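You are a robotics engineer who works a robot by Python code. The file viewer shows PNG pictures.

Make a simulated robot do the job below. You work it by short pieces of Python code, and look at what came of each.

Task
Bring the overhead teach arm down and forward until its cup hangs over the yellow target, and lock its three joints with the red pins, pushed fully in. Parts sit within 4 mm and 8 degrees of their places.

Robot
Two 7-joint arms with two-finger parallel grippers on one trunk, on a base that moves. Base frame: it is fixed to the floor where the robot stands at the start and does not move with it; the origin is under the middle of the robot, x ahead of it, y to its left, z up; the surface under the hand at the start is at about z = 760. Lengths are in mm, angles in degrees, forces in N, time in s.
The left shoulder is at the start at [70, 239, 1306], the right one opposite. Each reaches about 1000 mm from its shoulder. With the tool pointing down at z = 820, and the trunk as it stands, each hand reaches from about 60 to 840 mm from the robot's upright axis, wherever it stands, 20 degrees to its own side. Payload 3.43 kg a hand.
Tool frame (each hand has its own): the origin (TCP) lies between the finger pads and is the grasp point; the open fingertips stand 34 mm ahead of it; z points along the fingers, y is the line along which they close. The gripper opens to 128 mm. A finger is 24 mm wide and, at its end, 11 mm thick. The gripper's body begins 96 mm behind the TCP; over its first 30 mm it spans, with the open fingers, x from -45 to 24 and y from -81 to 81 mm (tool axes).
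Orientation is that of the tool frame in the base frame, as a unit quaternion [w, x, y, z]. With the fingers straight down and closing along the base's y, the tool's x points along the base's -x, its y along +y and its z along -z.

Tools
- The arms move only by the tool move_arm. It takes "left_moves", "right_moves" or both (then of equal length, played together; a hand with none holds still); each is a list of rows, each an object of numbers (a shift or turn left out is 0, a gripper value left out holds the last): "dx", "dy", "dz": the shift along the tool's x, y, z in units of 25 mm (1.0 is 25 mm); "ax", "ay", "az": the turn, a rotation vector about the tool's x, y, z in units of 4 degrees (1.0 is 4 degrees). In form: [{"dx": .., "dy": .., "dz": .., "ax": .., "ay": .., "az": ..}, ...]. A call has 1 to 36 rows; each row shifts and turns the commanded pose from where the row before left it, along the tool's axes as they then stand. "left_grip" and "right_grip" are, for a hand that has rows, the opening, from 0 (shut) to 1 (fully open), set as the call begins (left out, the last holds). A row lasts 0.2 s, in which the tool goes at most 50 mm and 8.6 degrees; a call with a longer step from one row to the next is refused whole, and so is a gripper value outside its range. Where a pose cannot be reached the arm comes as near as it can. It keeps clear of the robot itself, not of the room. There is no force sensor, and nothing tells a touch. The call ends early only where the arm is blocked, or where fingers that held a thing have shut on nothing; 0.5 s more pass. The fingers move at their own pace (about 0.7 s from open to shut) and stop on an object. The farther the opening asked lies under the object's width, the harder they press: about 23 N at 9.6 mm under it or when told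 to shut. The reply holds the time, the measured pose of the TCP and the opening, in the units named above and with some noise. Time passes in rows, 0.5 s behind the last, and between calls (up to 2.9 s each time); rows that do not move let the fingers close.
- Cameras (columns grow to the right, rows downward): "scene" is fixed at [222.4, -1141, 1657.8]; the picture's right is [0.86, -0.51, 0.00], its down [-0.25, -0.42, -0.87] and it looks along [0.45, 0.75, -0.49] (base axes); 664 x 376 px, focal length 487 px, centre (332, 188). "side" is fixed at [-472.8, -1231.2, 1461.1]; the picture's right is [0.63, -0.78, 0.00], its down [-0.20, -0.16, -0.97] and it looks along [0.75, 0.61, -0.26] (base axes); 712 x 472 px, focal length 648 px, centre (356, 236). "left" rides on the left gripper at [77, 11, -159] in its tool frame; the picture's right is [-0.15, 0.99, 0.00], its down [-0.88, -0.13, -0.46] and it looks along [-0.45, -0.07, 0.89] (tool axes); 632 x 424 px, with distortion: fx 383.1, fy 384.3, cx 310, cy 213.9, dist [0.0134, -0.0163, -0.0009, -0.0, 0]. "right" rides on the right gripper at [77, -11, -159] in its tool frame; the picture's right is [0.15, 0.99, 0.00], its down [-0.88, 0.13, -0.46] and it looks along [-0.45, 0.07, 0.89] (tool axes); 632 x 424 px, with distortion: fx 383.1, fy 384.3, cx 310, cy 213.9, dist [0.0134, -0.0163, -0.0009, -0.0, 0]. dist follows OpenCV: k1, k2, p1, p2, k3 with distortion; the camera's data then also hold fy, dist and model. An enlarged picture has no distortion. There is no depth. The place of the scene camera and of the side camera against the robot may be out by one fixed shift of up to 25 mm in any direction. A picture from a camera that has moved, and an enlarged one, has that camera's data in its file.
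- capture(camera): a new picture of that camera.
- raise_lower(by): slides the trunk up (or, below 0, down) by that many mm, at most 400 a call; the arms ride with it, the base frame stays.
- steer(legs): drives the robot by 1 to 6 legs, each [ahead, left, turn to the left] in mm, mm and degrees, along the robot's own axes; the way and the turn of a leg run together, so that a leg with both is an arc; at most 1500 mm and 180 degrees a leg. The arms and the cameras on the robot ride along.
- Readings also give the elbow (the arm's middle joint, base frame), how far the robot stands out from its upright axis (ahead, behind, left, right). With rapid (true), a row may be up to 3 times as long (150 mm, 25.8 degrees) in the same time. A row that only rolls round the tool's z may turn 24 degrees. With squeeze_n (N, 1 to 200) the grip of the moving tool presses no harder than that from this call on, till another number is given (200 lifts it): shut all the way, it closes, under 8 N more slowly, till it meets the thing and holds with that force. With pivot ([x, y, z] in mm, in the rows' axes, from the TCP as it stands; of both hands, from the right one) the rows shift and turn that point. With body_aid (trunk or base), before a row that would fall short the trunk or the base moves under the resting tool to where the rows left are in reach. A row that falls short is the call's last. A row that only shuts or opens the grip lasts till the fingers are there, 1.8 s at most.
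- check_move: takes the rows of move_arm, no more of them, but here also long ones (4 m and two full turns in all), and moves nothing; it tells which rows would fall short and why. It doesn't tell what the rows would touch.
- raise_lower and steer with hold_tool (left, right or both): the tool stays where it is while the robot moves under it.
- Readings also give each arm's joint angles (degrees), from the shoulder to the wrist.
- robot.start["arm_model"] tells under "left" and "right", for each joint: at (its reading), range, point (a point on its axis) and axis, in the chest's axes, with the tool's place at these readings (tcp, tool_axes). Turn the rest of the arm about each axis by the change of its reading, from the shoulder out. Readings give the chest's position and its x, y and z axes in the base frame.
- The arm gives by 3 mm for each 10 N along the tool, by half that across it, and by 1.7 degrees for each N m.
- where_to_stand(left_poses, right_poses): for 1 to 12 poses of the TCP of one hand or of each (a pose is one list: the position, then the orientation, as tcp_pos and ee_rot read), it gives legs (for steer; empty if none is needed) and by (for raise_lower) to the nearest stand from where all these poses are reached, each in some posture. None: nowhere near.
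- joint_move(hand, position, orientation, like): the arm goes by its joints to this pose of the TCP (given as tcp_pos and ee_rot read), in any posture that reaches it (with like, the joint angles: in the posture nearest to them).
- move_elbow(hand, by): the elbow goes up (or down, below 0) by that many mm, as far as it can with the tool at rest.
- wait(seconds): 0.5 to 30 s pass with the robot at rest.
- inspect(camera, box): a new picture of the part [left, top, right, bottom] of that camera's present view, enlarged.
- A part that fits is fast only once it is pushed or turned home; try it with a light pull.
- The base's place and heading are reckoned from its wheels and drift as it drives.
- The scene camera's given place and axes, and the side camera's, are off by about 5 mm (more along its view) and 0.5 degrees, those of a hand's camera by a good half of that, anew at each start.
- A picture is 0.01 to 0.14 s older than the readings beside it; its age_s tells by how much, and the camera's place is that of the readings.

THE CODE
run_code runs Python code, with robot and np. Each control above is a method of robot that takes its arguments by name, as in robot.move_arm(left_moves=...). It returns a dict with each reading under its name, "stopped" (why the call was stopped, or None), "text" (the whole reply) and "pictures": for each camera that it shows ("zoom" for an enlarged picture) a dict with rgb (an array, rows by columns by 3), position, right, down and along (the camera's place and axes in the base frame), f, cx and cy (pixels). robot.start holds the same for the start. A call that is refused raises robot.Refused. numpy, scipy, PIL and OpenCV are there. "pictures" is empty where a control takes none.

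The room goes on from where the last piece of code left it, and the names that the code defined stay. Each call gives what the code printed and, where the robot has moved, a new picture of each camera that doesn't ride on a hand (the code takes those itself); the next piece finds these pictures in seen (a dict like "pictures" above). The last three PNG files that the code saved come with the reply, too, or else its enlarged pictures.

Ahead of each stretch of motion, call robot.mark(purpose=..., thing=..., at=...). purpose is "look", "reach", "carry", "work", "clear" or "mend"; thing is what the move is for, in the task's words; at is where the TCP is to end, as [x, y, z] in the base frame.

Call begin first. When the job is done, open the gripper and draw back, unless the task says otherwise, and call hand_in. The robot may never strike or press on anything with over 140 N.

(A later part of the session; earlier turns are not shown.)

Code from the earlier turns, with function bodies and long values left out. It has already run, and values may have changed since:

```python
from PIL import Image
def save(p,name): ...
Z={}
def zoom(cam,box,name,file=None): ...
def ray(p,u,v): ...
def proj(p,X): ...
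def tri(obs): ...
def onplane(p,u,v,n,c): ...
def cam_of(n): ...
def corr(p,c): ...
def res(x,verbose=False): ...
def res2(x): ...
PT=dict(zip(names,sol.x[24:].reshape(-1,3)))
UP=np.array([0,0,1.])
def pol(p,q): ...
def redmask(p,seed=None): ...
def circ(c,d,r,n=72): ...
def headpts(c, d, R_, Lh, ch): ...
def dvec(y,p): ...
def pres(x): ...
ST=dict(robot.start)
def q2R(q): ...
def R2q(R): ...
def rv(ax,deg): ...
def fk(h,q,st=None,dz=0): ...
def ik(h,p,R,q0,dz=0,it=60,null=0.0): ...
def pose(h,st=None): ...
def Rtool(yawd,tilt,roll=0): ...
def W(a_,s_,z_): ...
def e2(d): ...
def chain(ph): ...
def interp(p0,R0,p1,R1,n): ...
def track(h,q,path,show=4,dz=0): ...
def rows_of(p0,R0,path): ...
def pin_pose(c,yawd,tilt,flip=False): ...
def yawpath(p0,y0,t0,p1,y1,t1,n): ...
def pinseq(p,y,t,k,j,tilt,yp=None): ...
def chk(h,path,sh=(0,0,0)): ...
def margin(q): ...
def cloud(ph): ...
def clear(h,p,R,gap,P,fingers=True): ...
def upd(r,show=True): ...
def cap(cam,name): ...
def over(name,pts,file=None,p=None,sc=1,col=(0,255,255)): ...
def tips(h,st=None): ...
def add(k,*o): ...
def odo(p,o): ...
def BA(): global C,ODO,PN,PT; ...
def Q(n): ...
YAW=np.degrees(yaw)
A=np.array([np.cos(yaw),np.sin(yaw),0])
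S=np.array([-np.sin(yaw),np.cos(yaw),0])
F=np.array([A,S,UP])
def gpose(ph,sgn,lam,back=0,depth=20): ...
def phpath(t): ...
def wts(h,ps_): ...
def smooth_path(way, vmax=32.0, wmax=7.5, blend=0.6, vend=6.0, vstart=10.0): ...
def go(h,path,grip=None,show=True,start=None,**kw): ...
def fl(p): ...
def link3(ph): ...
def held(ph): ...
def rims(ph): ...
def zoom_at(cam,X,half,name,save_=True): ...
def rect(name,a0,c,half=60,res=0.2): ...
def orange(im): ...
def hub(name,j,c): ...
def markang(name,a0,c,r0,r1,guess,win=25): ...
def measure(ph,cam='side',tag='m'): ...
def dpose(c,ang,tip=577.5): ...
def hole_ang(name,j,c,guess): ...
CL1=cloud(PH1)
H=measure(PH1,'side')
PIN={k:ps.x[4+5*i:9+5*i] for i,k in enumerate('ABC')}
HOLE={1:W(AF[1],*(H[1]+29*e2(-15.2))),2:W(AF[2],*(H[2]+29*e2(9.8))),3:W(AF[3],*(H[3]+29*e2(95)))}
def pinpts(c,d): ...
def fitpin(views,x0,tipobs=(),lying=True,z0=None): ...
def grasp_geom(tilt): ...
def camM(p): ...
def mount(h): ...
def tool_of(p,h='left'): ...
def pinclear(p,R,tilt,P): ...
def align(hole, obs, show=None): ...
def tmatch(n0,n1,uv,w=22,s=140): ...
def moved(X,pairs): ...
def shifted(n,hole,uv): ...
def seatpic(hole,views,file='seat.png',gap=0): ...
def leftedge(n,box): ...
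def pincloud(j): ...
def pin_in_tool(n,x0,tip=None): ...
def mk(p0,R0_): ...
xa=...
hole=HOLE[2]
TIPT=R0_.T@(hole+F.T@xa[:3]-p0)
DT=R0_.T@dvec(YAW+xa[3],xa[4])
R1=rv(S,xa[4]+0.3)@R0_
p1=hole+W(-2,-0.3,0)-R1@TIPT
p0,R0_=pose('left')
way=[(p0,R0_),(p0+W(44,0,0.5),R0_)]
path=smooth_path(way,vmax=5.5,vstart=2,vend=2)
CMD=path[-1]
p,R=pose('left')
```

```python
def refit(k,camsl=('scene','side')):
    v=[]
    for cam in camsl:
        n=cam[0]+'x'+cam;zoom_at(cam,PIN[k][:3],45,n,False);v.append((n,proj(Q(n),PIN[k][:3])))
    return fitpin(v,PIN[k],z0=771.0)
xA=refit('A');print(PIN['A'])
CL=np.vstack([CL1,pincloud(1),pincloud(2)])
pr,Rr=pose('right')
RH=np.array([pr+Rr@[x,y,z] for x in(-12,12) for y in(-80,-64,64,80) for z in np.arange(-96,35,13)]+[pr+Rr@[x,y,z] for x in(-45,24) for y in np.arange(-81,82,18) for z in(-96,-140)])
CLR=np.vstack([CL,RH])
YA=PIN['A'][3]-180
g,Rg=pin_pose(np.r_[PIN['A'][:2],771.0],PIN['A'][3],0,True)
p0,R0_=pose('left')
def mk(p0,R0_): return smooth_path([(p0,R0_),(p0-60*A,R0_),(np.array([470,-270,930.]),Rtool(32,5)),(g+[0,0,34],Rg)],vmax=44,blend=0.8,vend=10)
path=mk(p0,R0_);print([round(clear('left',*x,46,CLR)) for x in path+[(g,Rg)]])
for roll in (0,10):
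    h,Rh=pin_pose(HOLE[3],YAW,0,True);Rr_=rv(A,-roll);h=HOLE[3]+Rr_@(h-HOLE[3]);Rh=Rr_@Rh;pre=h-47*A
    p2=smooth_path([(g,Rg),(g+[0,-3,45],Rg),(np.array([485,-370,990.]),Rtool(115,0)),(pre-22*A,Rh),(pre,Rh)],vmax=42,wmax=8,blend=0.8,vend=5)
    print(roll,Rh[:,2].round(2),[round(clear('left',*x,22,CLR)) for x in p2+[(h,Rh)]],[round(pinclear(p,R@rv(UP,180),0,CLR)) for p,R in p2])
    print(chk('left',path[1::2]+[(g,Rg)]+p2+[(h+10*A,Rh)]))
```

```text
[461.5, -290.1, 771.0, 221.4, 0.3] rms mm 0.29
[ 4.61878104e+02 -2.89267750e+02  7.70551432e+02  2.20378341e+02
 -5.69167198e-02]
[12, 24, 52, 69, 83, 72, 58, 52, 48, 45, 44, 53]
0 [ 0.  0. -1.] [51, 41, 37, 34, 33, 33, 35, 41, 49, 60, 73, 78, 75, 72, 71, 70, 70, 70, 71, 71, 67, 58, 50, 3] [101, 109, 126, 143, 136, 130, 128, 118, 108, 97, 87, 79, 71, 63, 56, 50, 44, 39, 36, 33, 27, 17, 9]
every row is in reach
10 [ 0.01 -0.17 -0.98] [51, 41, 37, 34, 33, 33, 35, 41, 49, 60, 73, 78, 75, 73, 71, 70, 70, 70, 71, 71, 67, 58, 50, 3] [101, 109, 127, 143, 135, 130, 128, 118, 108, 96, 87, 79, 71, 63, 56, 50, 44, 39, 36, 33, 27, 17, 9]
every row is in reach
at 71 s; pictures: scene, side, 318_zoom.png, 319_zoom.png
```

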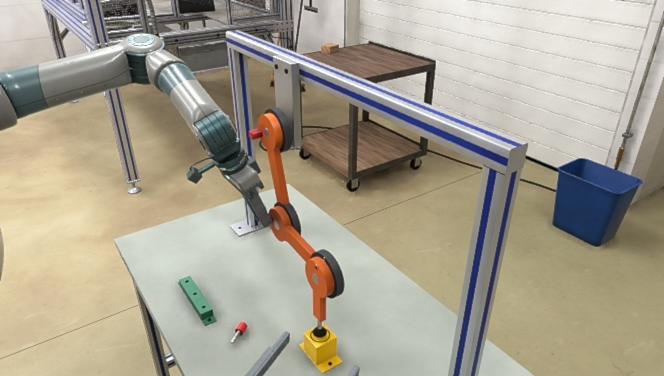

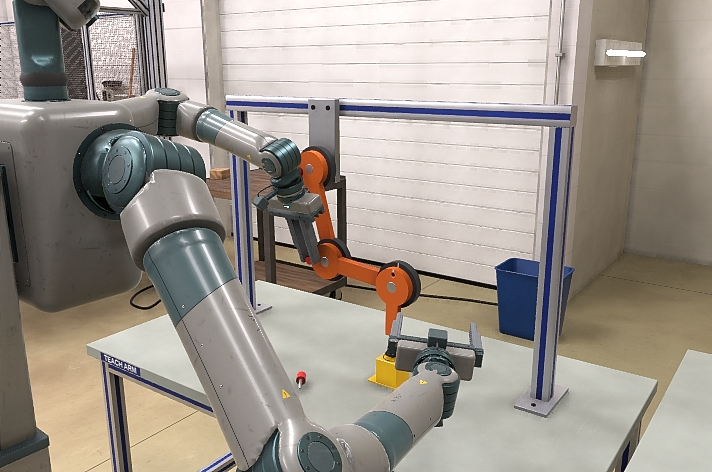

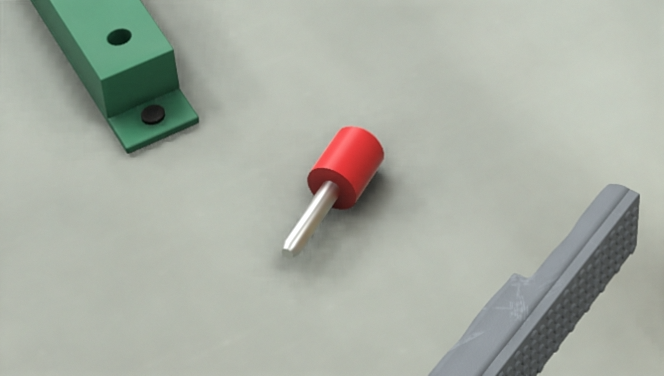

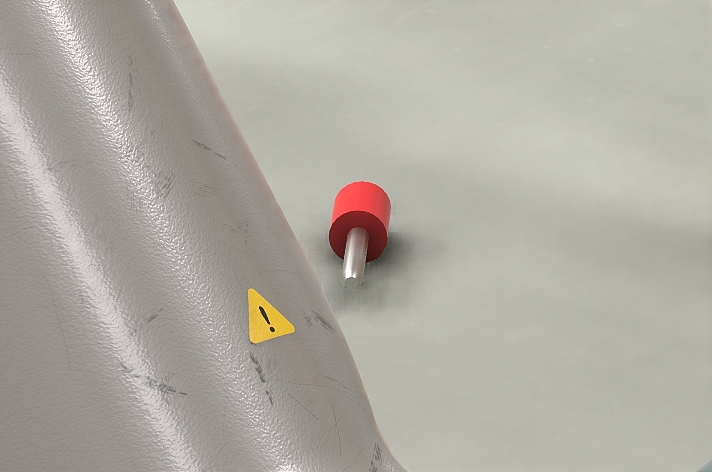

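```python
GB=16.5;PIN['A']=np.array([461.7,-289.7,771.0,220.6,0])
g,Rg=pin_pose(PIN['A'][:3],PIN['A'][3],0,True)
robot.mark(purpose='clear',thing='red pin',at=fl(pose('left')[0]-60*A))
pc,Rc=CMD
r=go('left',[(pc-3*A,Rc)],start=CMD);CMD=(pc-3*A,Rc)
robot.mark(purpose='reach',thing='red pin',at=fl(g))
path=[CMD]*2+mk(*CMD)
r=go('left',path,start=CMD,grip=46/128)
for cam,n in(('side','s31'),('scene','c31')): zoom_at(cam,HOLE[2]-30*A,50,n,False)
seatpic(HOLE[2],[('s31',(401,217.5)),('c31',(397,163))])
zoom_at('left',PIN['A'][:3],50,'l32');over('l32',pinpts(PIN['A'][:3],dvec(PIN['A'][3],0)))
zoom_at('scene',PIN['A'][:3]+[0,0,25],60,'c32');over('c32',np.vstack([tips('left'),pinpts(PIN['A'][:3],dvec(PIN['A'][3],0))]))
x_=pin_in_tool('l32',PIN['A'])
```

```text
left t 71.8 rows 1 tcp [ 567.6 -216.2 1041.4] err(a,s,z) [-1.4 -0.2  0.1] rot [0.13 0.56 0.02] gap 20.3 q [96.9, 17.0, -106.1, 104.4, -108.4, 75.6, -84.3] elbow [430.7, 103.1, 1349.7] chest [-57.0, -231.6, 1309.8]
left t 75.1 rows 13 tcp [ 476.7 -280.2  830.2] err(a,s,z) [ 2.4 -1.4 -0.5] rot [ 0.36 -0.01  0.  ] gap 45.5 q [74.9, 7.5, -107.2, 89.0, -105.7, 71.5, -52.9] elbow [420.1, 33.0, 1186.3] chest [-56.3, -232.7, 1306.5]
[460.4, -290.8, 771.1, 221.0, 0.3] rms mm 0.37
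l32 front face in tool [19.7  1.  58.5] head mid [ 6.7  1.1 58.6] dir [ 1.    -0.007 -0.008]
at 75 s; pictures: scene, side, seat.png, l32.png, c32.png
```

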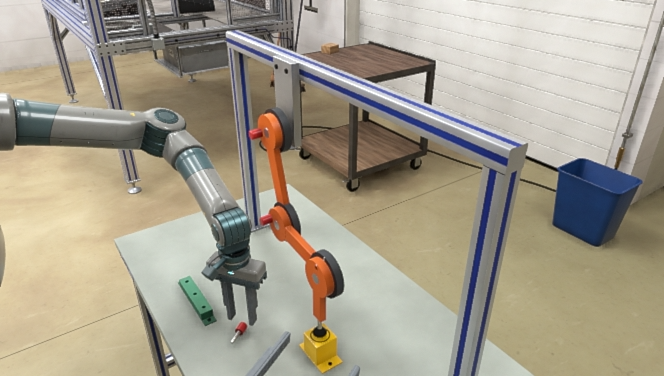

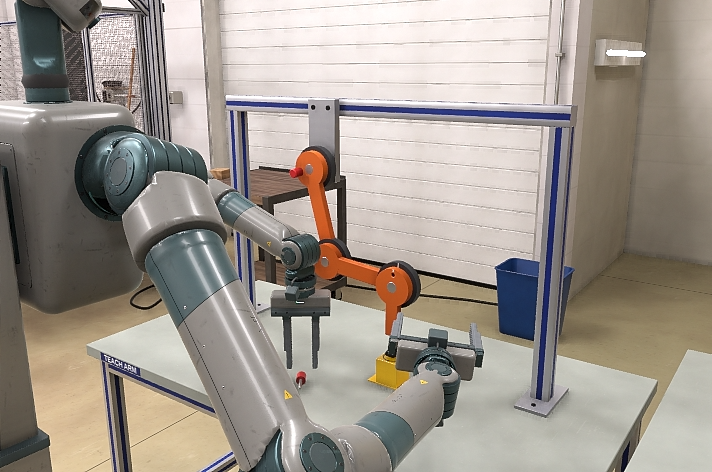

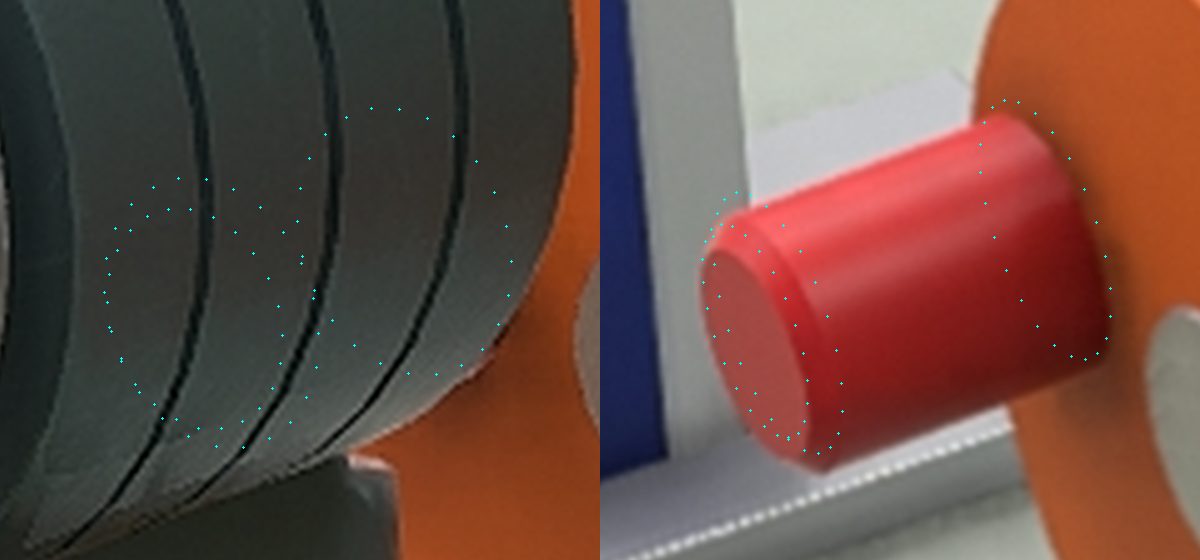

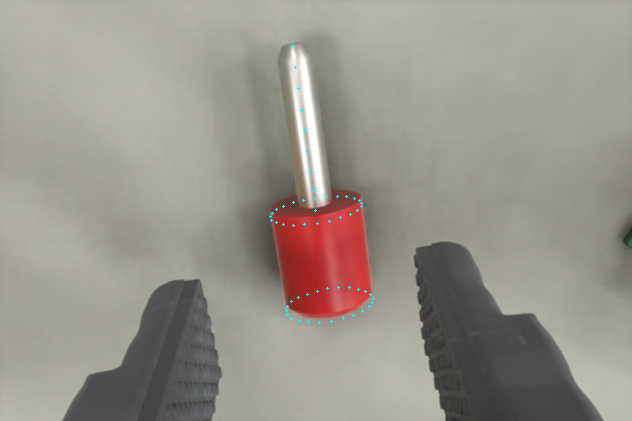

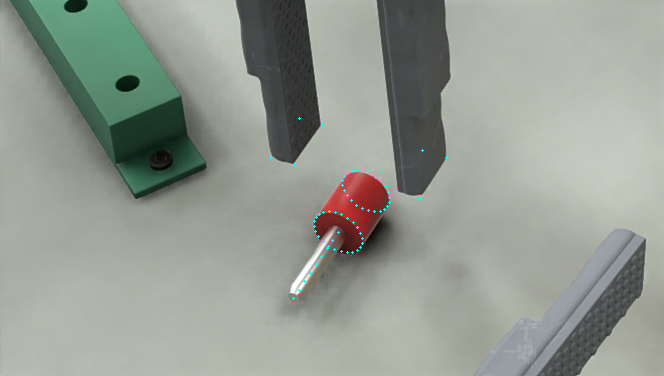

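```python
p0,R0_=pose('left');gg=g+[0,0,0.3]
robot.mark(purpose='reach',thing='red pin',at=fl(gg))
r=go('left',smooth_path([(p0,R0_),(gg+[0,0,15],Rg),(gg,Rg)],vmax=16,vstart=8,vend=3))
zoom_at('left',PIN['A'][:3],45,'l33',False);x_=pin_in_tool('l33',PIN['A']);zt=tips('left')[:,2].min();print('lowest tip',zt)
p,R=tool_of(Z['l33']);t_=R.T@(x_[:3]-p);assert 14.5<t_[0]<20 and abs(t_[1]+1)<3.5 and 759.5<zt<766
h,Rh=pin_pose(HOLE[3],YAW,0,True);Rr_=rv(A,-8);h=HOLE[3]+Rr_@(h-HOLE[3]);Rh=Rr_@Rh;pre=h-49*A
def mk(p0,R0_): return smooth_path([(p0,R0_),(p0+[0,-3,45],R0_),(np.array([485,-370,990.]),Rtool(115,0)),(pre-22*A,Rh),(pre,Rh)],vmax=42,wmax=8,blend=0.8,vend=5)
c_=chk('left',mk(*pose('left'))+[(h+10*A,Rh)]);print(c_);assert c_.startswith('every')
r=upd(robot.move_arm(left_moves=[{}],left_grip=0.0),False);print(ST['left_finger_gap']);assert 18<ST['left_finger_gap']<24
robot.mark(purpose='carry',thing='red pin',at=fl(h))
r=go('left',mk(*pose('left')))
zoom_at('left',HOLE[3]-30*A,50,'l34',False);zoom_at('right',HOLE[3]-30*A,50,'r34',False)
Image.fromarray(np.hstack([Z['l34']['rgb'][:420],Z['r34']['rgb'][:420]]).astype(np.uint8)).save('lr34.png')
for cam,n in(('side','s34'),('scene','c34')): zoom_at(cam,HOLE[3]-30*A,50,n)
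```

```text
left t 76.4 rows 5 tcp [ 472.5 -277.2  796.2] err(a,s,z) [-1.6  1.9 -0.8] rot [-0.33 -0.1   0.  ] gap 45.5 q [72.0, 7.5, -108.5, 86.9, -108.2, 68.8, -53.5] elbow [414.6, 35.6, 1164.4] chest [-56.3, -232.8, 1306.5]
[460.6, -290.5, 771.1, 220.1, 0.3] rms mm 0.34
l33 front face in tool [18.7 -2.7 25.5] head mid [ 5.7 -2.8 25.5] dir [ 1.     0.008 -0.004]
lowest tip 761.9857391363463
every row is in reach
20.5
left t 82.8 rows 23 tcp [ 528.1 -444.3 1045.7] err(a,s,z) [-0.5  2.   1. ] rot [ 0.08  0.04 -0.11] gap 20.5 q [84.7, -8.0, -86.1, 71.7, -95.7, 84.7, 83.4] elbow [427.5, -84.2, 1268.5] chest [-55.8, -233.2, 1306.2]
at 83 s; pictures: scene, side, lr34.png, s34.png, c34.png
```

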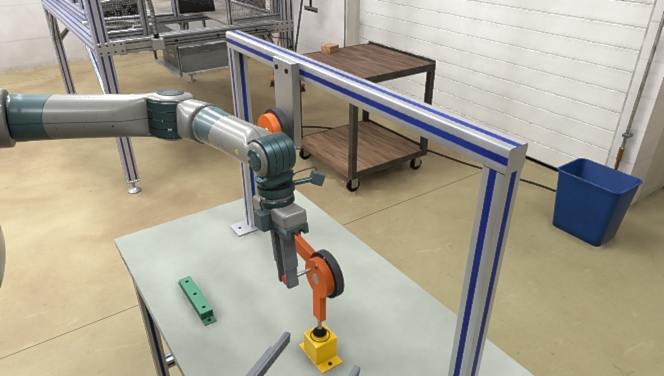

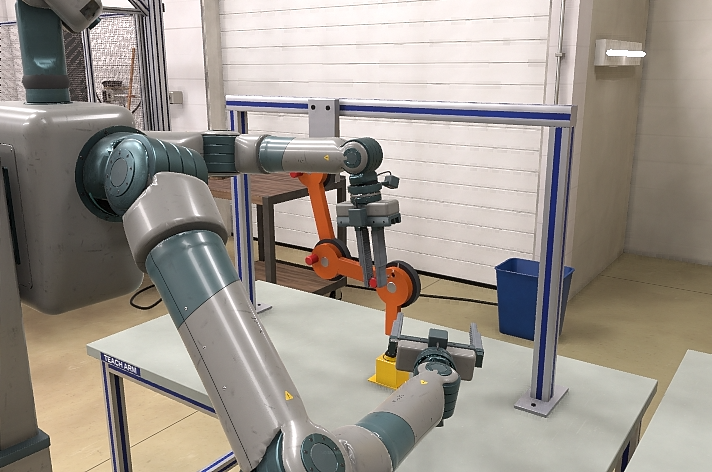

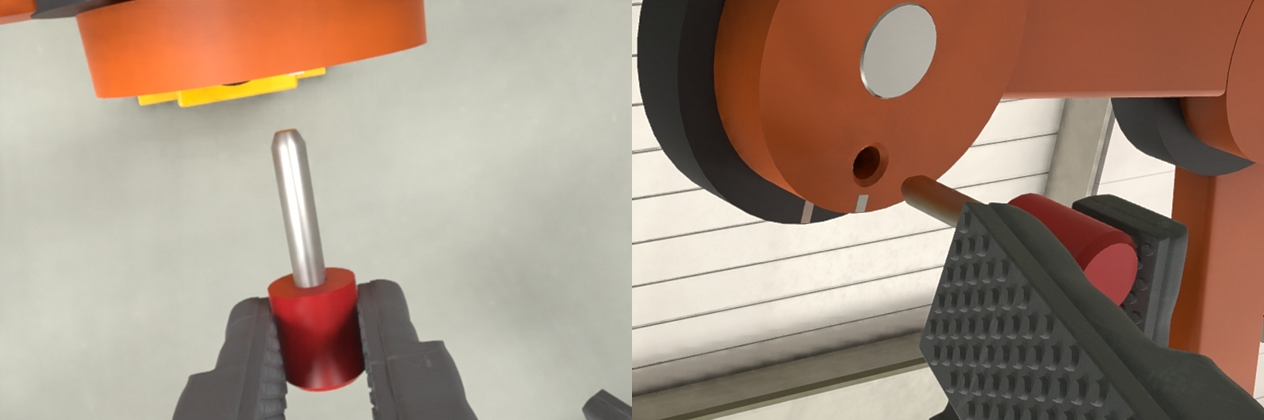

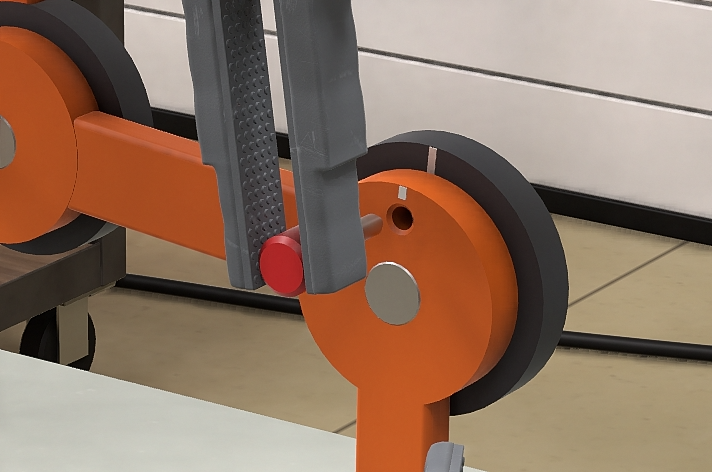

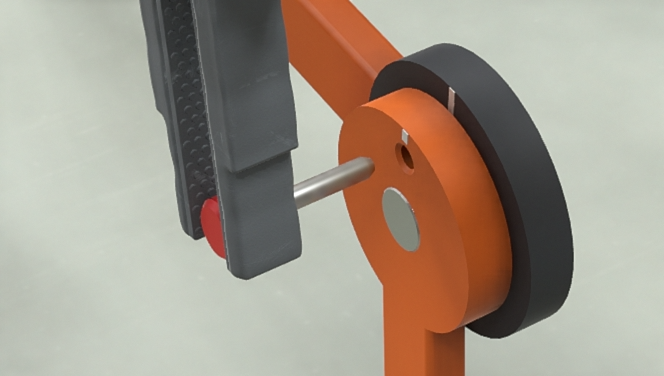

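```python
xa=align(HOLE[3],{'r34':dict(hole=(238,165),tip=(276,186),rear=(478,275)),'s34':dict(hole=(399.5,219),tip=(377,223),rear=(278,269)),'c34':dict(hole=(404,158.5),tip=(371.5,165))})
```

```text
r34 hole off mm [ 1.1 -1.4] mm/px 0.25
s34 hole off mm [-0.8  1.5] mm/px 0.36
c34 hole off mm [-0.8  1.4] mm/px 0.34
tip - hole (a,s,z) [-11.7   2.2   1.5] yaw,pitch [-0.1  0.8] res px [-0.8 -1.4  0.5  1.5 -0.1 -0.9 -0.3  2.2  0.4 -1.1]
at 83 s; pictures: align.png
```

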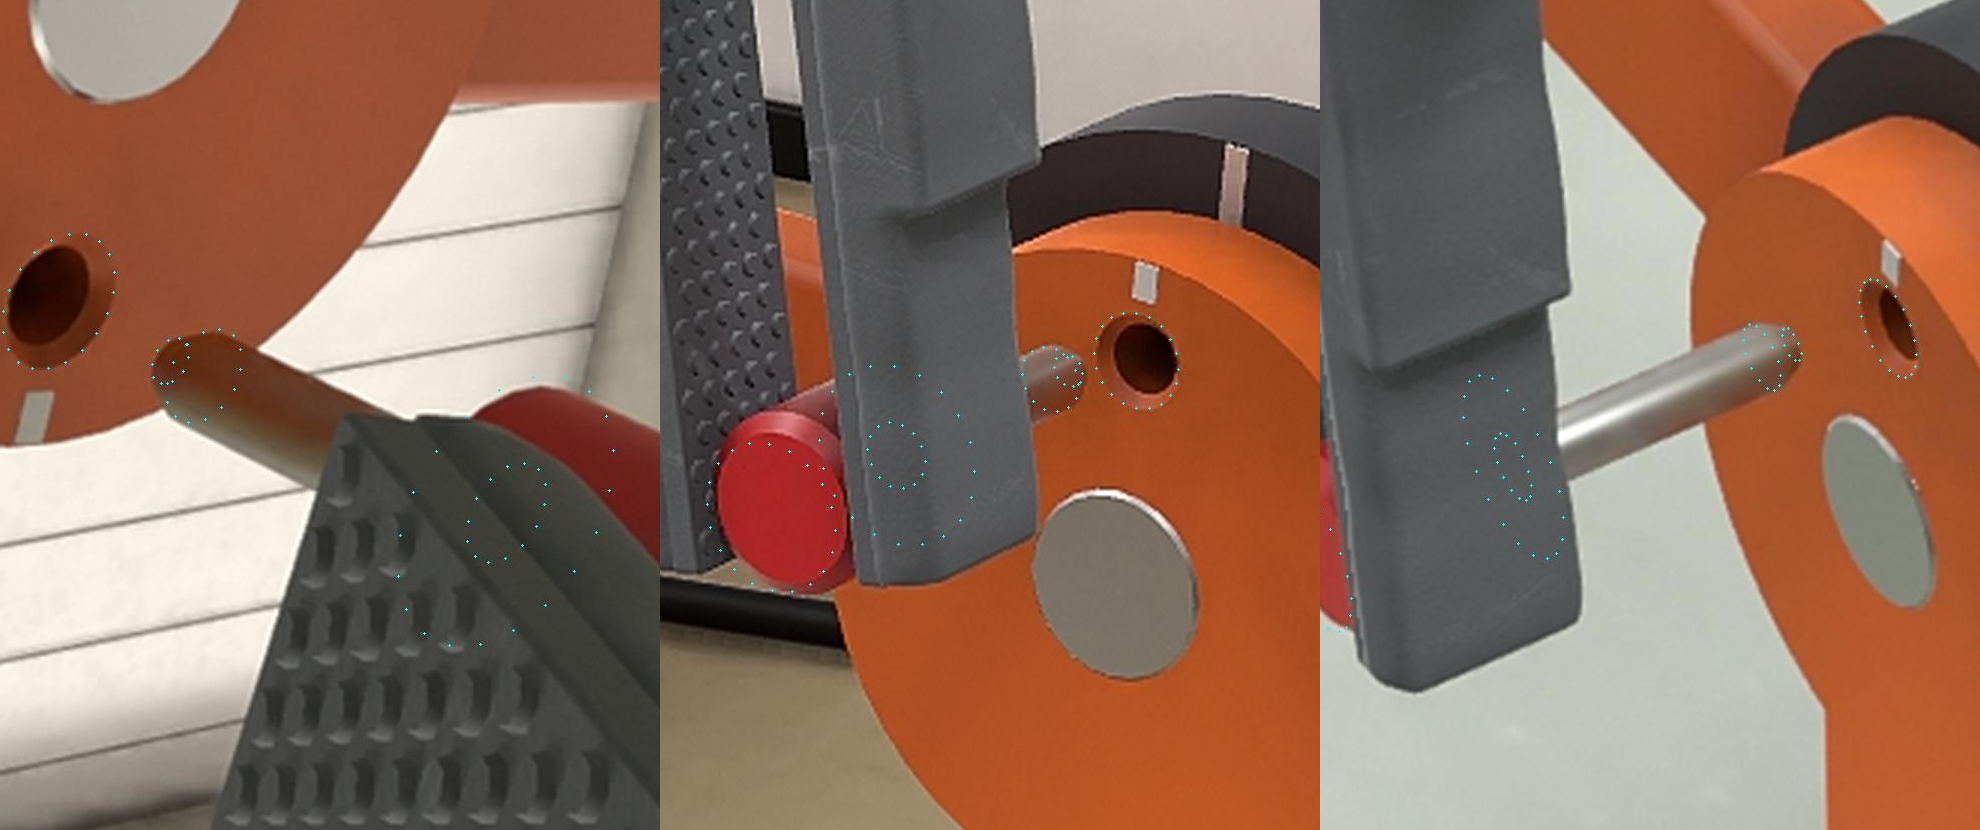

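```python
h3,ar=hub('s34',3,H[3]);print('hub3',h3,ar,hole_ang('s34',3,h3,95),markang('s34',580.3,h3,46,51,95,15))
p0,R0_=pose('left');hole=HOLE[3]
TIPT=R0_.T@(hole+F.T@xa[:3]-p0);DT=R0_.T@dvec(YAW+xa[3],xa[4]);print(TIPT,DT)
p1=hole+W(-2,0.1,0.4)-R0_@TIPT
robot.mark(purpose='carry',thing='red pin',at=fl(p1+39*A))
r=go('left',smooth_path([(p0,R0_),(p1,R0_)],vmax=5,vstart=3,vend=2))
p,R=pose('left');print('tip by reading',(F@(p+R@TIPT-hole)).round(1))
for cam,n in(('right','r35'),('side','s35'),('scene','c35')): zoom_at(cam,hole-30*A,50,n)
d_,e_=moved(hole+F.T@xa[:3]-63*A-[0,0,2],[('s34','s35'),('c34','c35')]);print(d_.round(1),e_,(xa[:3]+d_).round(1))
print(chk('left',[(p+48*A,R)]))
```

```text
hub3 [-448.18549486  956.27726255] 480 (np.float64(101.3), 14) (np.float64(97.42), 10)
[54.37076897 -0.16140904 25.10138619] [ 0.99989384  0.0017876  -0.01446103]
left t 83.9 rows 4 tcp [ 537.7 -445.4 1046.3] err(a,s,z) [-0.2  0.3  1.7] rot [0.   0.01 0.11] gap 20.5 q [84.8, -8.7, -86.0, 69.0, -95.5, 84.6, 81.4] elbow [429.0, -88.0, 1269.5] chest [-55.7, -233.3, 1306.2]
tip by reading [-2.2  0.5  2.1]
s35 [302. 264.] 0.97
c35 [244.1 226.5] 0.99
[ 9.8 -2.5 -0.1] [0.1, 0.1] [-1.8 -0.3  1.5]
every row is in reach
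at 84 s; pictures: scene, side, r35.png, s35.png, c35.png
```

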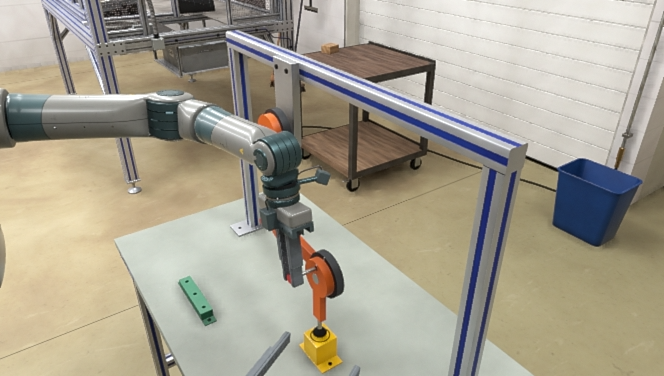

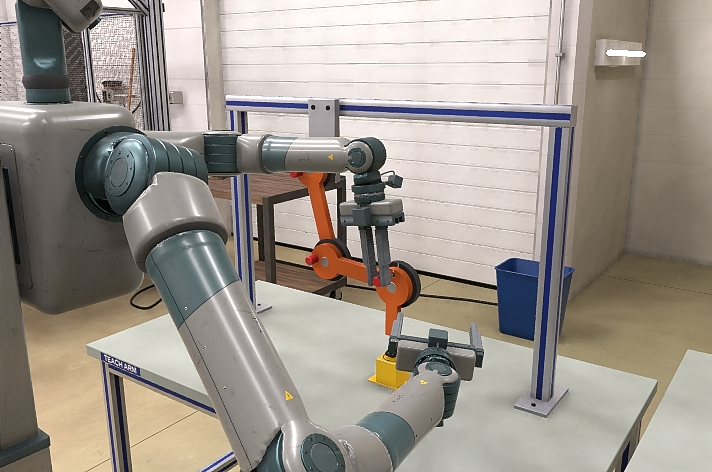

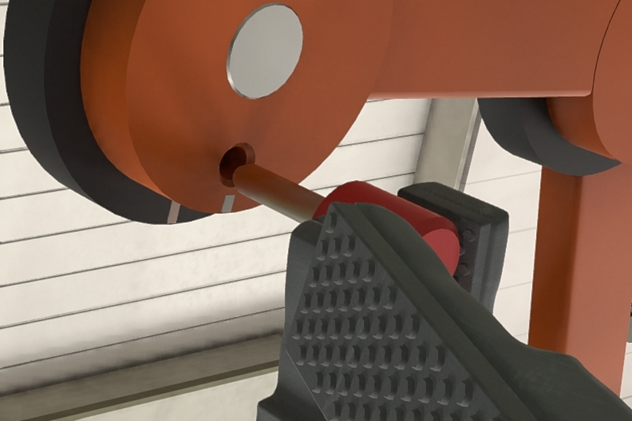

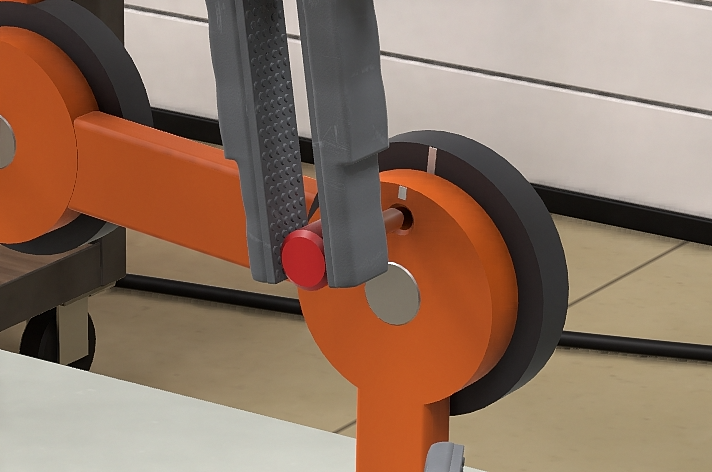

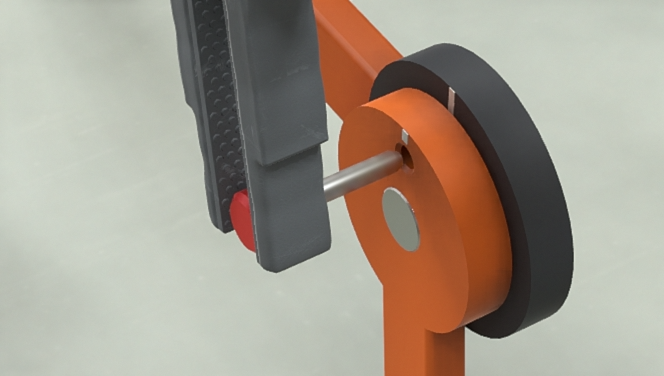

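```python
p0,R0_=pose('left')
way=[(p0,R0_),(p0+W(3,0,-1.3),R0_),(p0+W(44,0,-1.3),R0_)]
robot.mark(purpose='work',thing='red pin',at=fl(p0+38*A))
path=smooth_path(way,vmax=5.5,vstart=2,vend=2,blend=0.3)
r=go('left',path);CMD=path[-1]
for cam,n in(('right','r36'),('side','s36'),('scene','c36'),('left','l36')): zoom_at(cam,hole-30*A,50,n,cam in('left','right'))
p,R=pose('left');print('tip by reading',(F@(p+R@TIPT-hole)).round(1))
seatpic(hole,[('s36',(399.5,219)),('c36',(404,158.5)),('r36',(238,165))])
```

```text
left t 86.2 rows 10 tcp [ 575.  -442.9 1042.8] err(a,s,z) [-6.6 -0.1 -2.2] rot [ 0.25  0.67 -0.16] gap 20.5 q [85.0, -11.4, -85.6, 57.4, -94.2, 84.7, 72.4] elbow [421.7, -110.5, 1273.4] chest [-58.3, -232.4, 1305.8]
tip by reading [34.9  0.4 -2. ]
at 86 s; pictures: scene, side, r36.png, l36.png, seat.png
```

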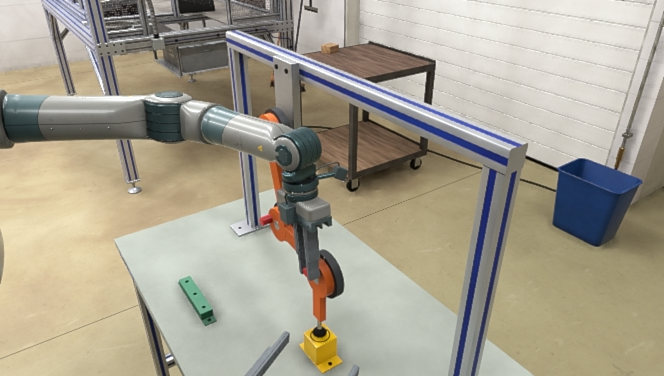

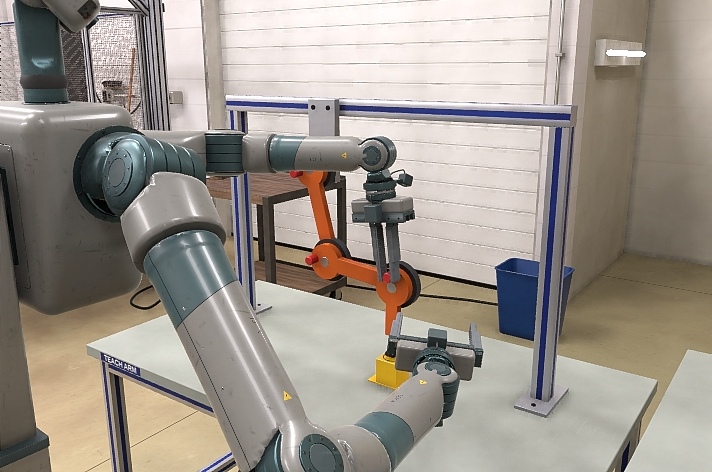

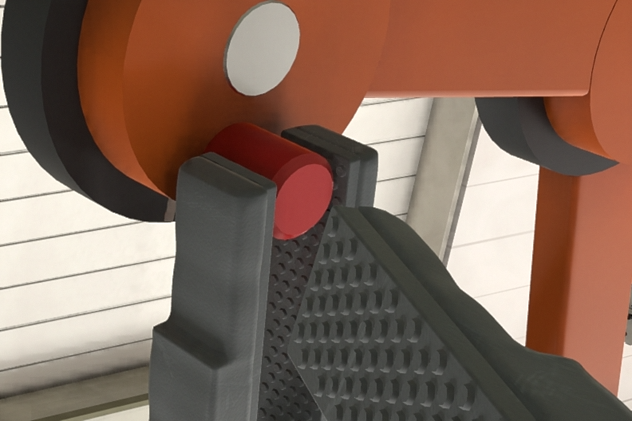

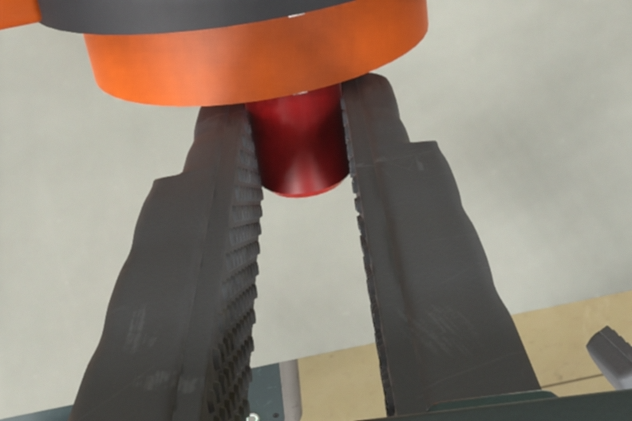

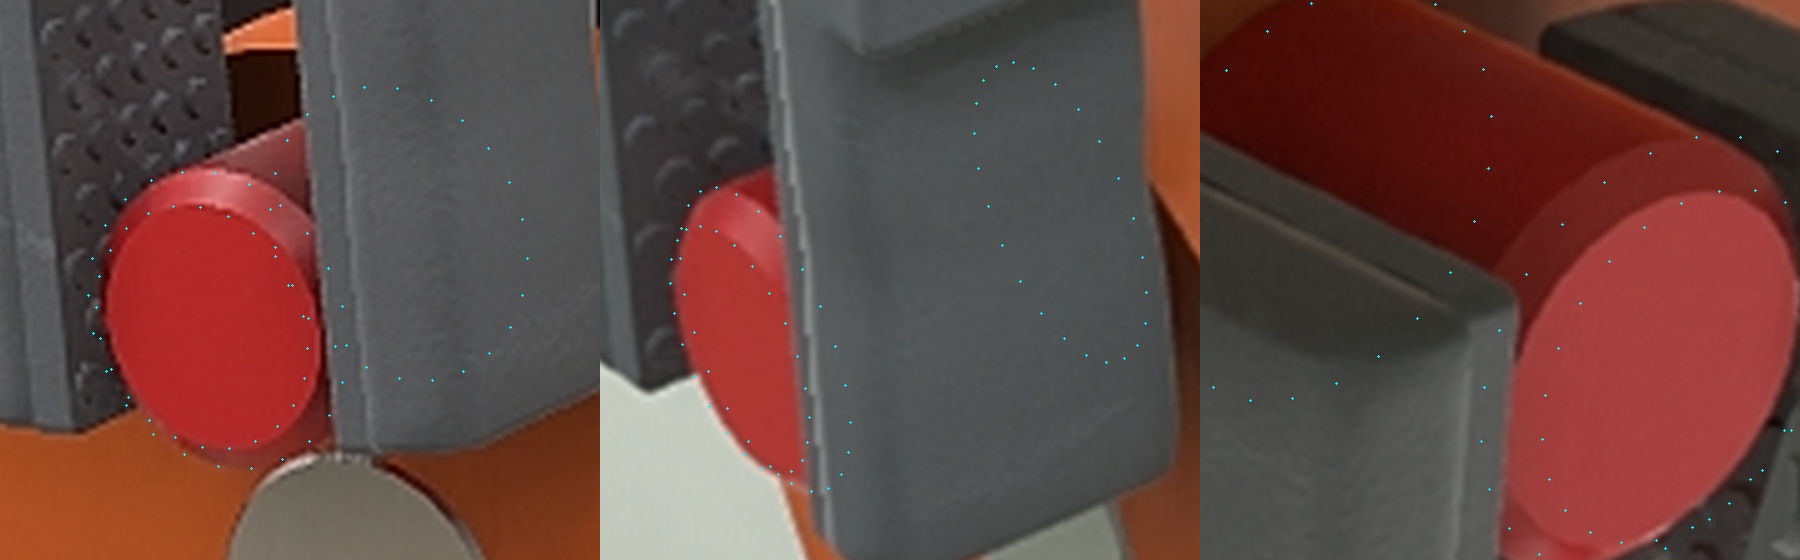

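```python
print(tmatch('s34','s36',(432,160),18),tmatch('c34','c36',(452,100),18),tmatch('s34','s36',(436,402),18))
def cupcheck(tag):
    c=W(570,-482.6,829.7)
    for cam in('scene','side'):
        n=cam[0]+'cup'+tag+cam;zoom_at(cam,c,45,n,False);over(n,np.vstack([circ(c,UP,18,36),circ(PT['T'],UP,22.5,36)]),sc=2)
cupcheck('a')
```

```text
(array([385.69254717, 163.95477917]), np.float32(0.45678458)) (array([451.86274782, 100.47843379]), np.float32(0.96235335)) (array([435.51003134, 402.56446177]), np.float32(0.96920884))
at 86 s; pictures: scupascene.png, scupaside.png
```

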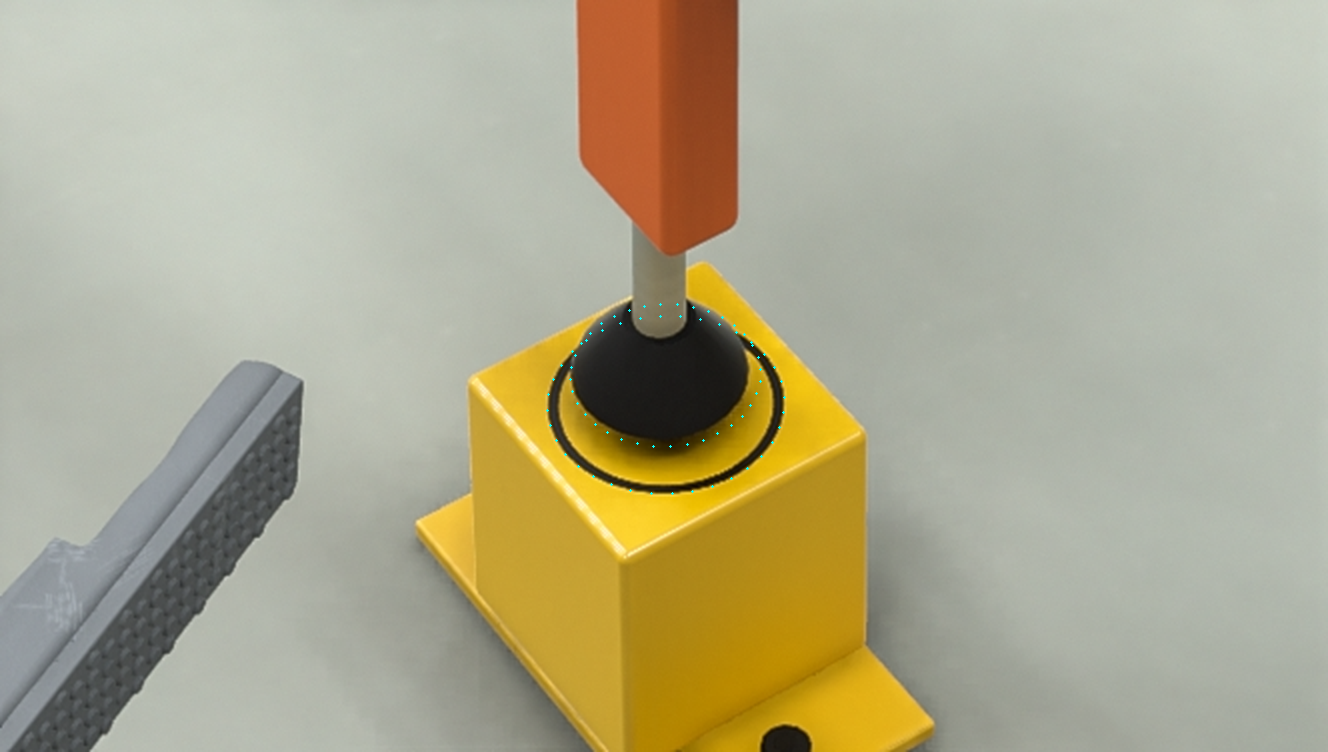

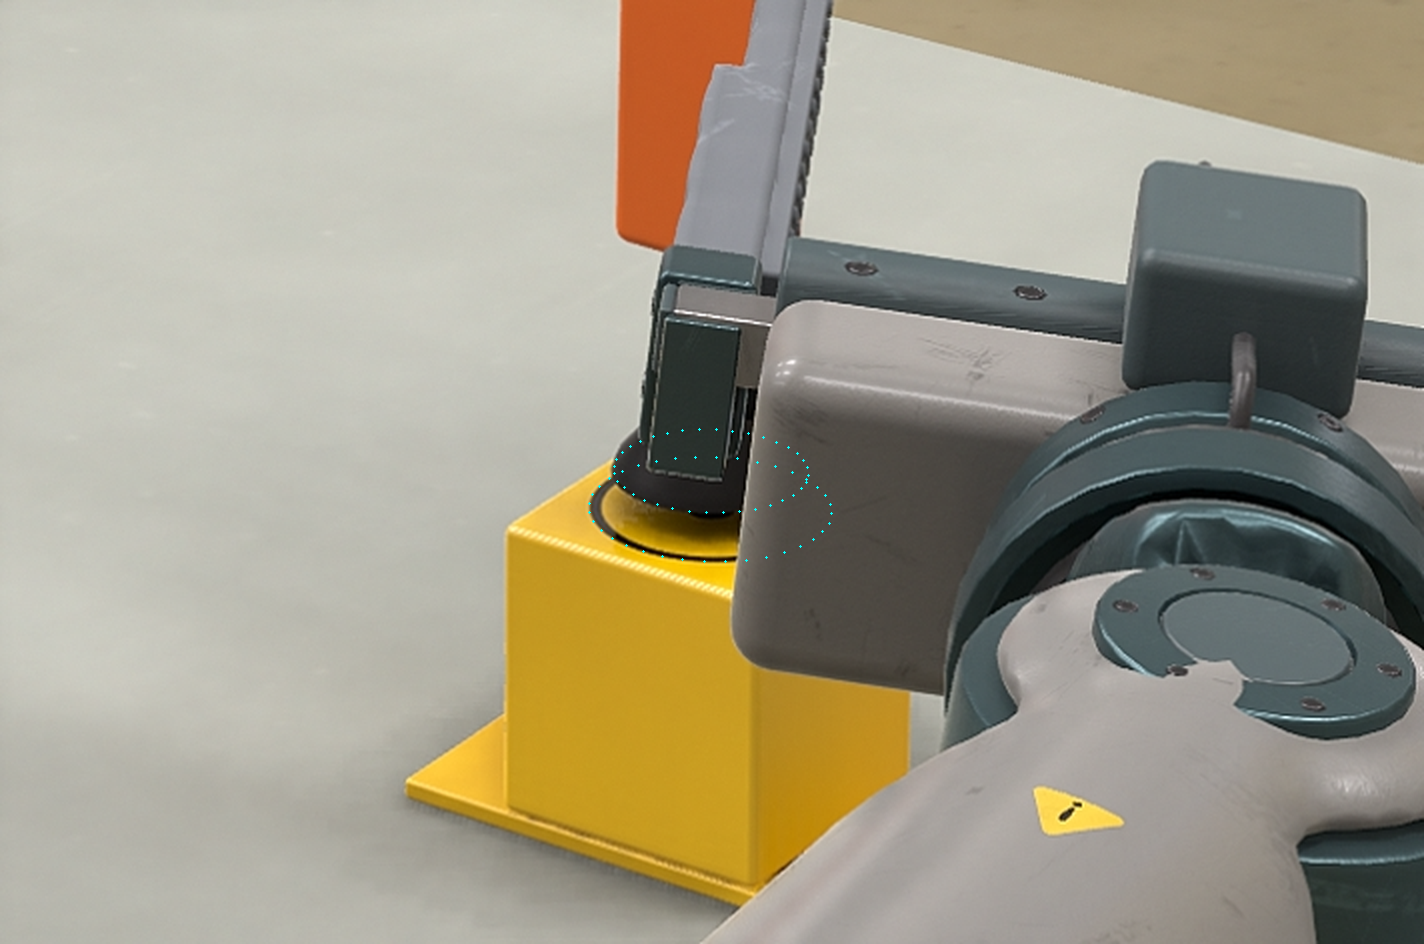

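```python
pc,Rc=CMD;C2=(pc+W(-4.5,0,1.0),Rc);end=(C2[0]+W(-140,15,25),Rc)
path=[C2]*2+smooth_path([C2,(C2[0]-50*A,Rc),end],vmax=35,vend=12)
CLR3=np.vstack([CLR,pincloud(3)]);print([round(clear('left',*x,70,CLR3)) for x in path]);c_=chk('left',path);print(c_);assert c_.startswith('every')
robot.mark(purpose='clear',thing='red pin',at=fl(end[0]))
r=go('left',[C2],start=CMD)
r=go('left',path,start=C2,grip=70/128)
UV={1:((405,225.5),(401,171)),2:((401,217.5),(397,163)),3:((399.5,219),(404,158.5))};ims=[]
for j in(1,2,3):
    for cam,n in(('side',f'sf{j}'),('scene',f'cf{j}')): zoom_at(cam,HOLE[j]-30*A,50,n,False)
    seatpic(HOLE[j],[(f'sf{j}',UV[j][0]),(f'cf{j}',UV[j][1])],'t.bmp');ims.append(np.array(Image.open('t.bmp').resize((840,392),Image.LANCZOS)))
Image.fromarray(np.vstack(ims)).save('seats.png')
zoom('scene',[150,95,450,376],'cAll')
```

```text
[4, 4, 17, 27, 47, 59, 64, 69, 74]
every row is in reach
left t 86.7 rows 1 tcp [ 574.9 -442.9 1042.7] err(a,s,z) [-2.2 -0.1 -3.3] rot [ 0.13  0.45 -0.03] gap 20.5 q [85.0, -11.0, -85.6, 58.6, -94.4, 84.6, 73.2] elbow [421.1, -104.2, 1275.7] chest [-57.0, -232.2, 1304.9]
left t 90.1 rows 9 tcp [ 437.2 -439.3 1070. ] err(a,s,z) [ 0.7 -1.9 -1. ] rot [-0.12 -0.11  0.01] gap 70.2 q [86.2, -5.6, -85.8, 90.3, -95.4, 86.6, 99.7] elbow [435.2, -66.6, 1281.5] chest [-56.7, -232.5, 1304.9]
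at 90 s; pictures: scene, side, seats.png, cAll.png
```

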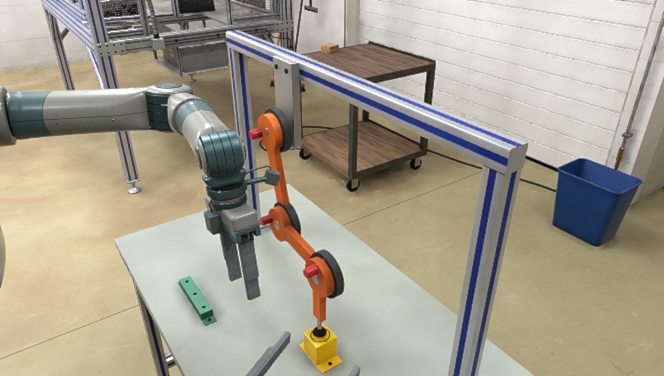

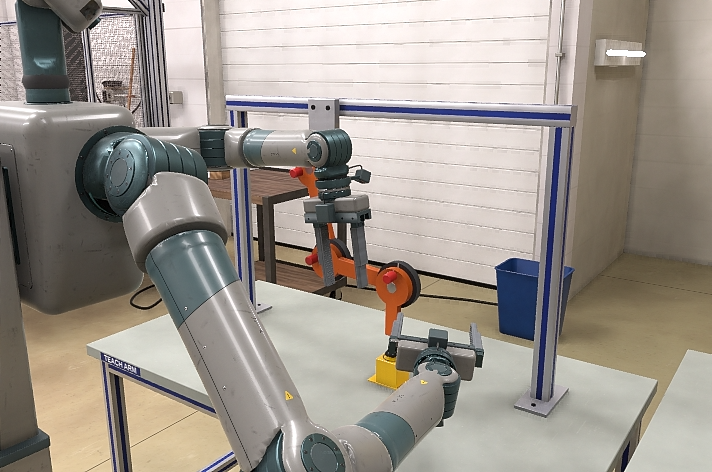

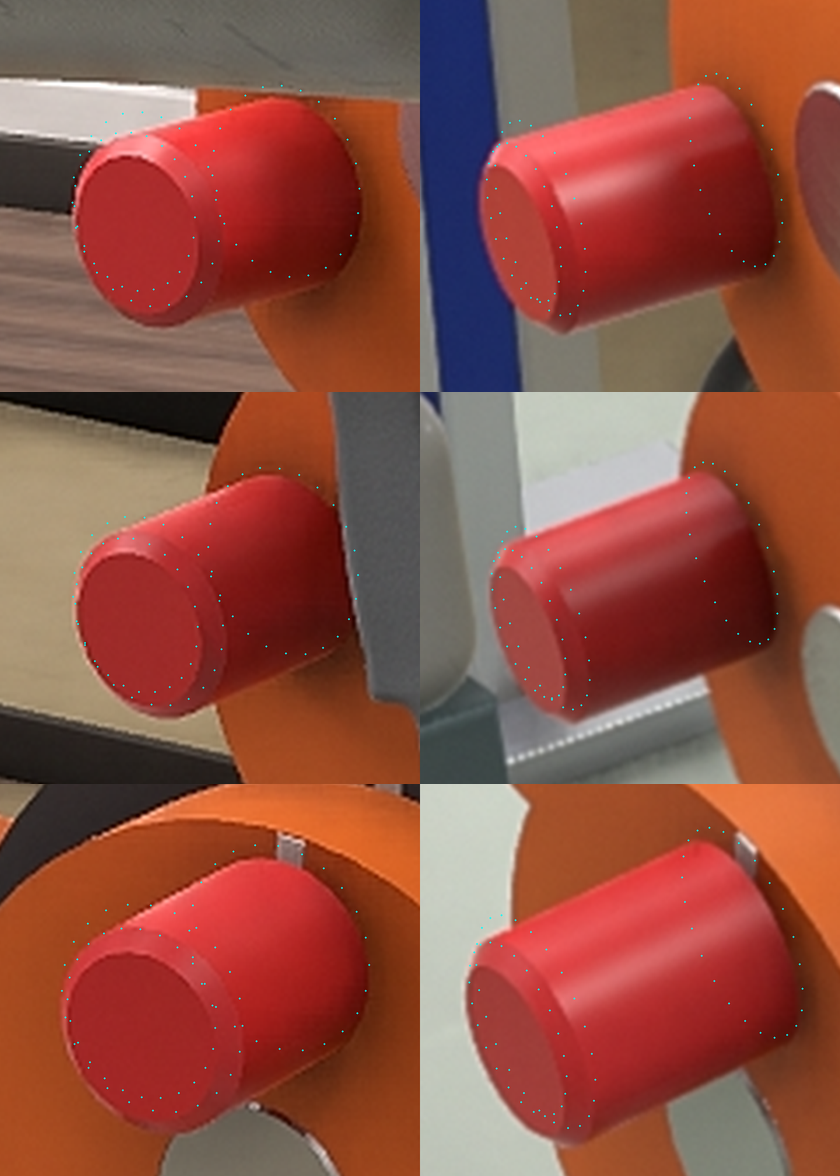

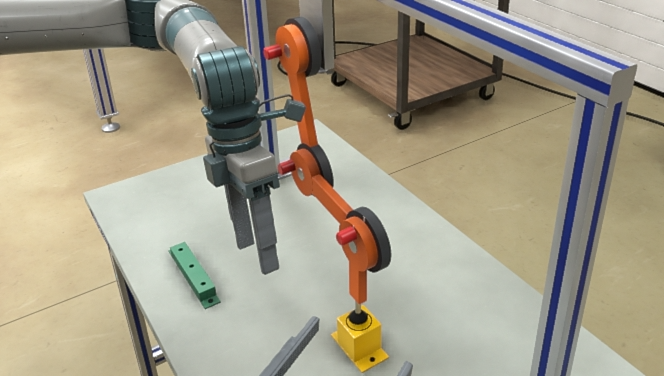

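```python
print('pin 1 edge now',leftedge('cf1',(305,165,345,205)),'at release 327.71')
n='cfin';zoom_at('scene',W(570,-482.6,829.7),45,n)
print('cup shift px',tmatch('scupascene',n,(330,165),24))
cap('right','rfin');save(Z['rfin'],'rfin.png')
```

```text
pin 1 edge now 327.9 at release 327.71
cup shift px (array([329.93595141, 165.00374606]), np.float32(0.99898887))
at 90 s; pictures: cfin.png, rfin.png
```

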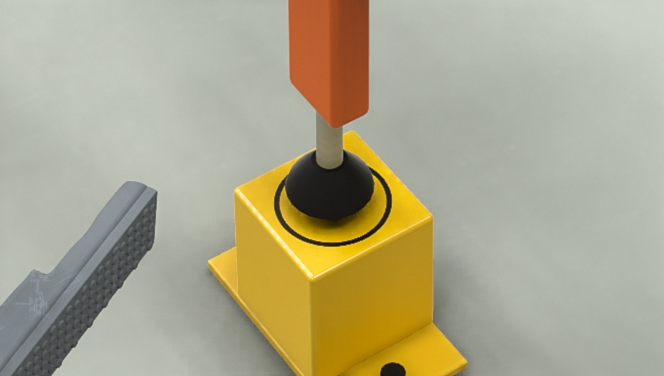

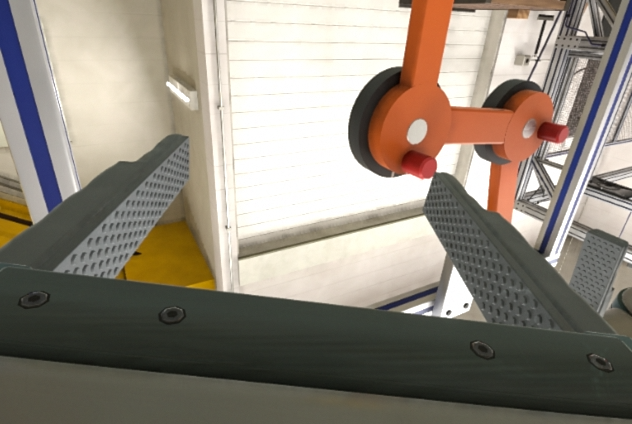

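Request:
hand_in()

```text
Handed in.
```

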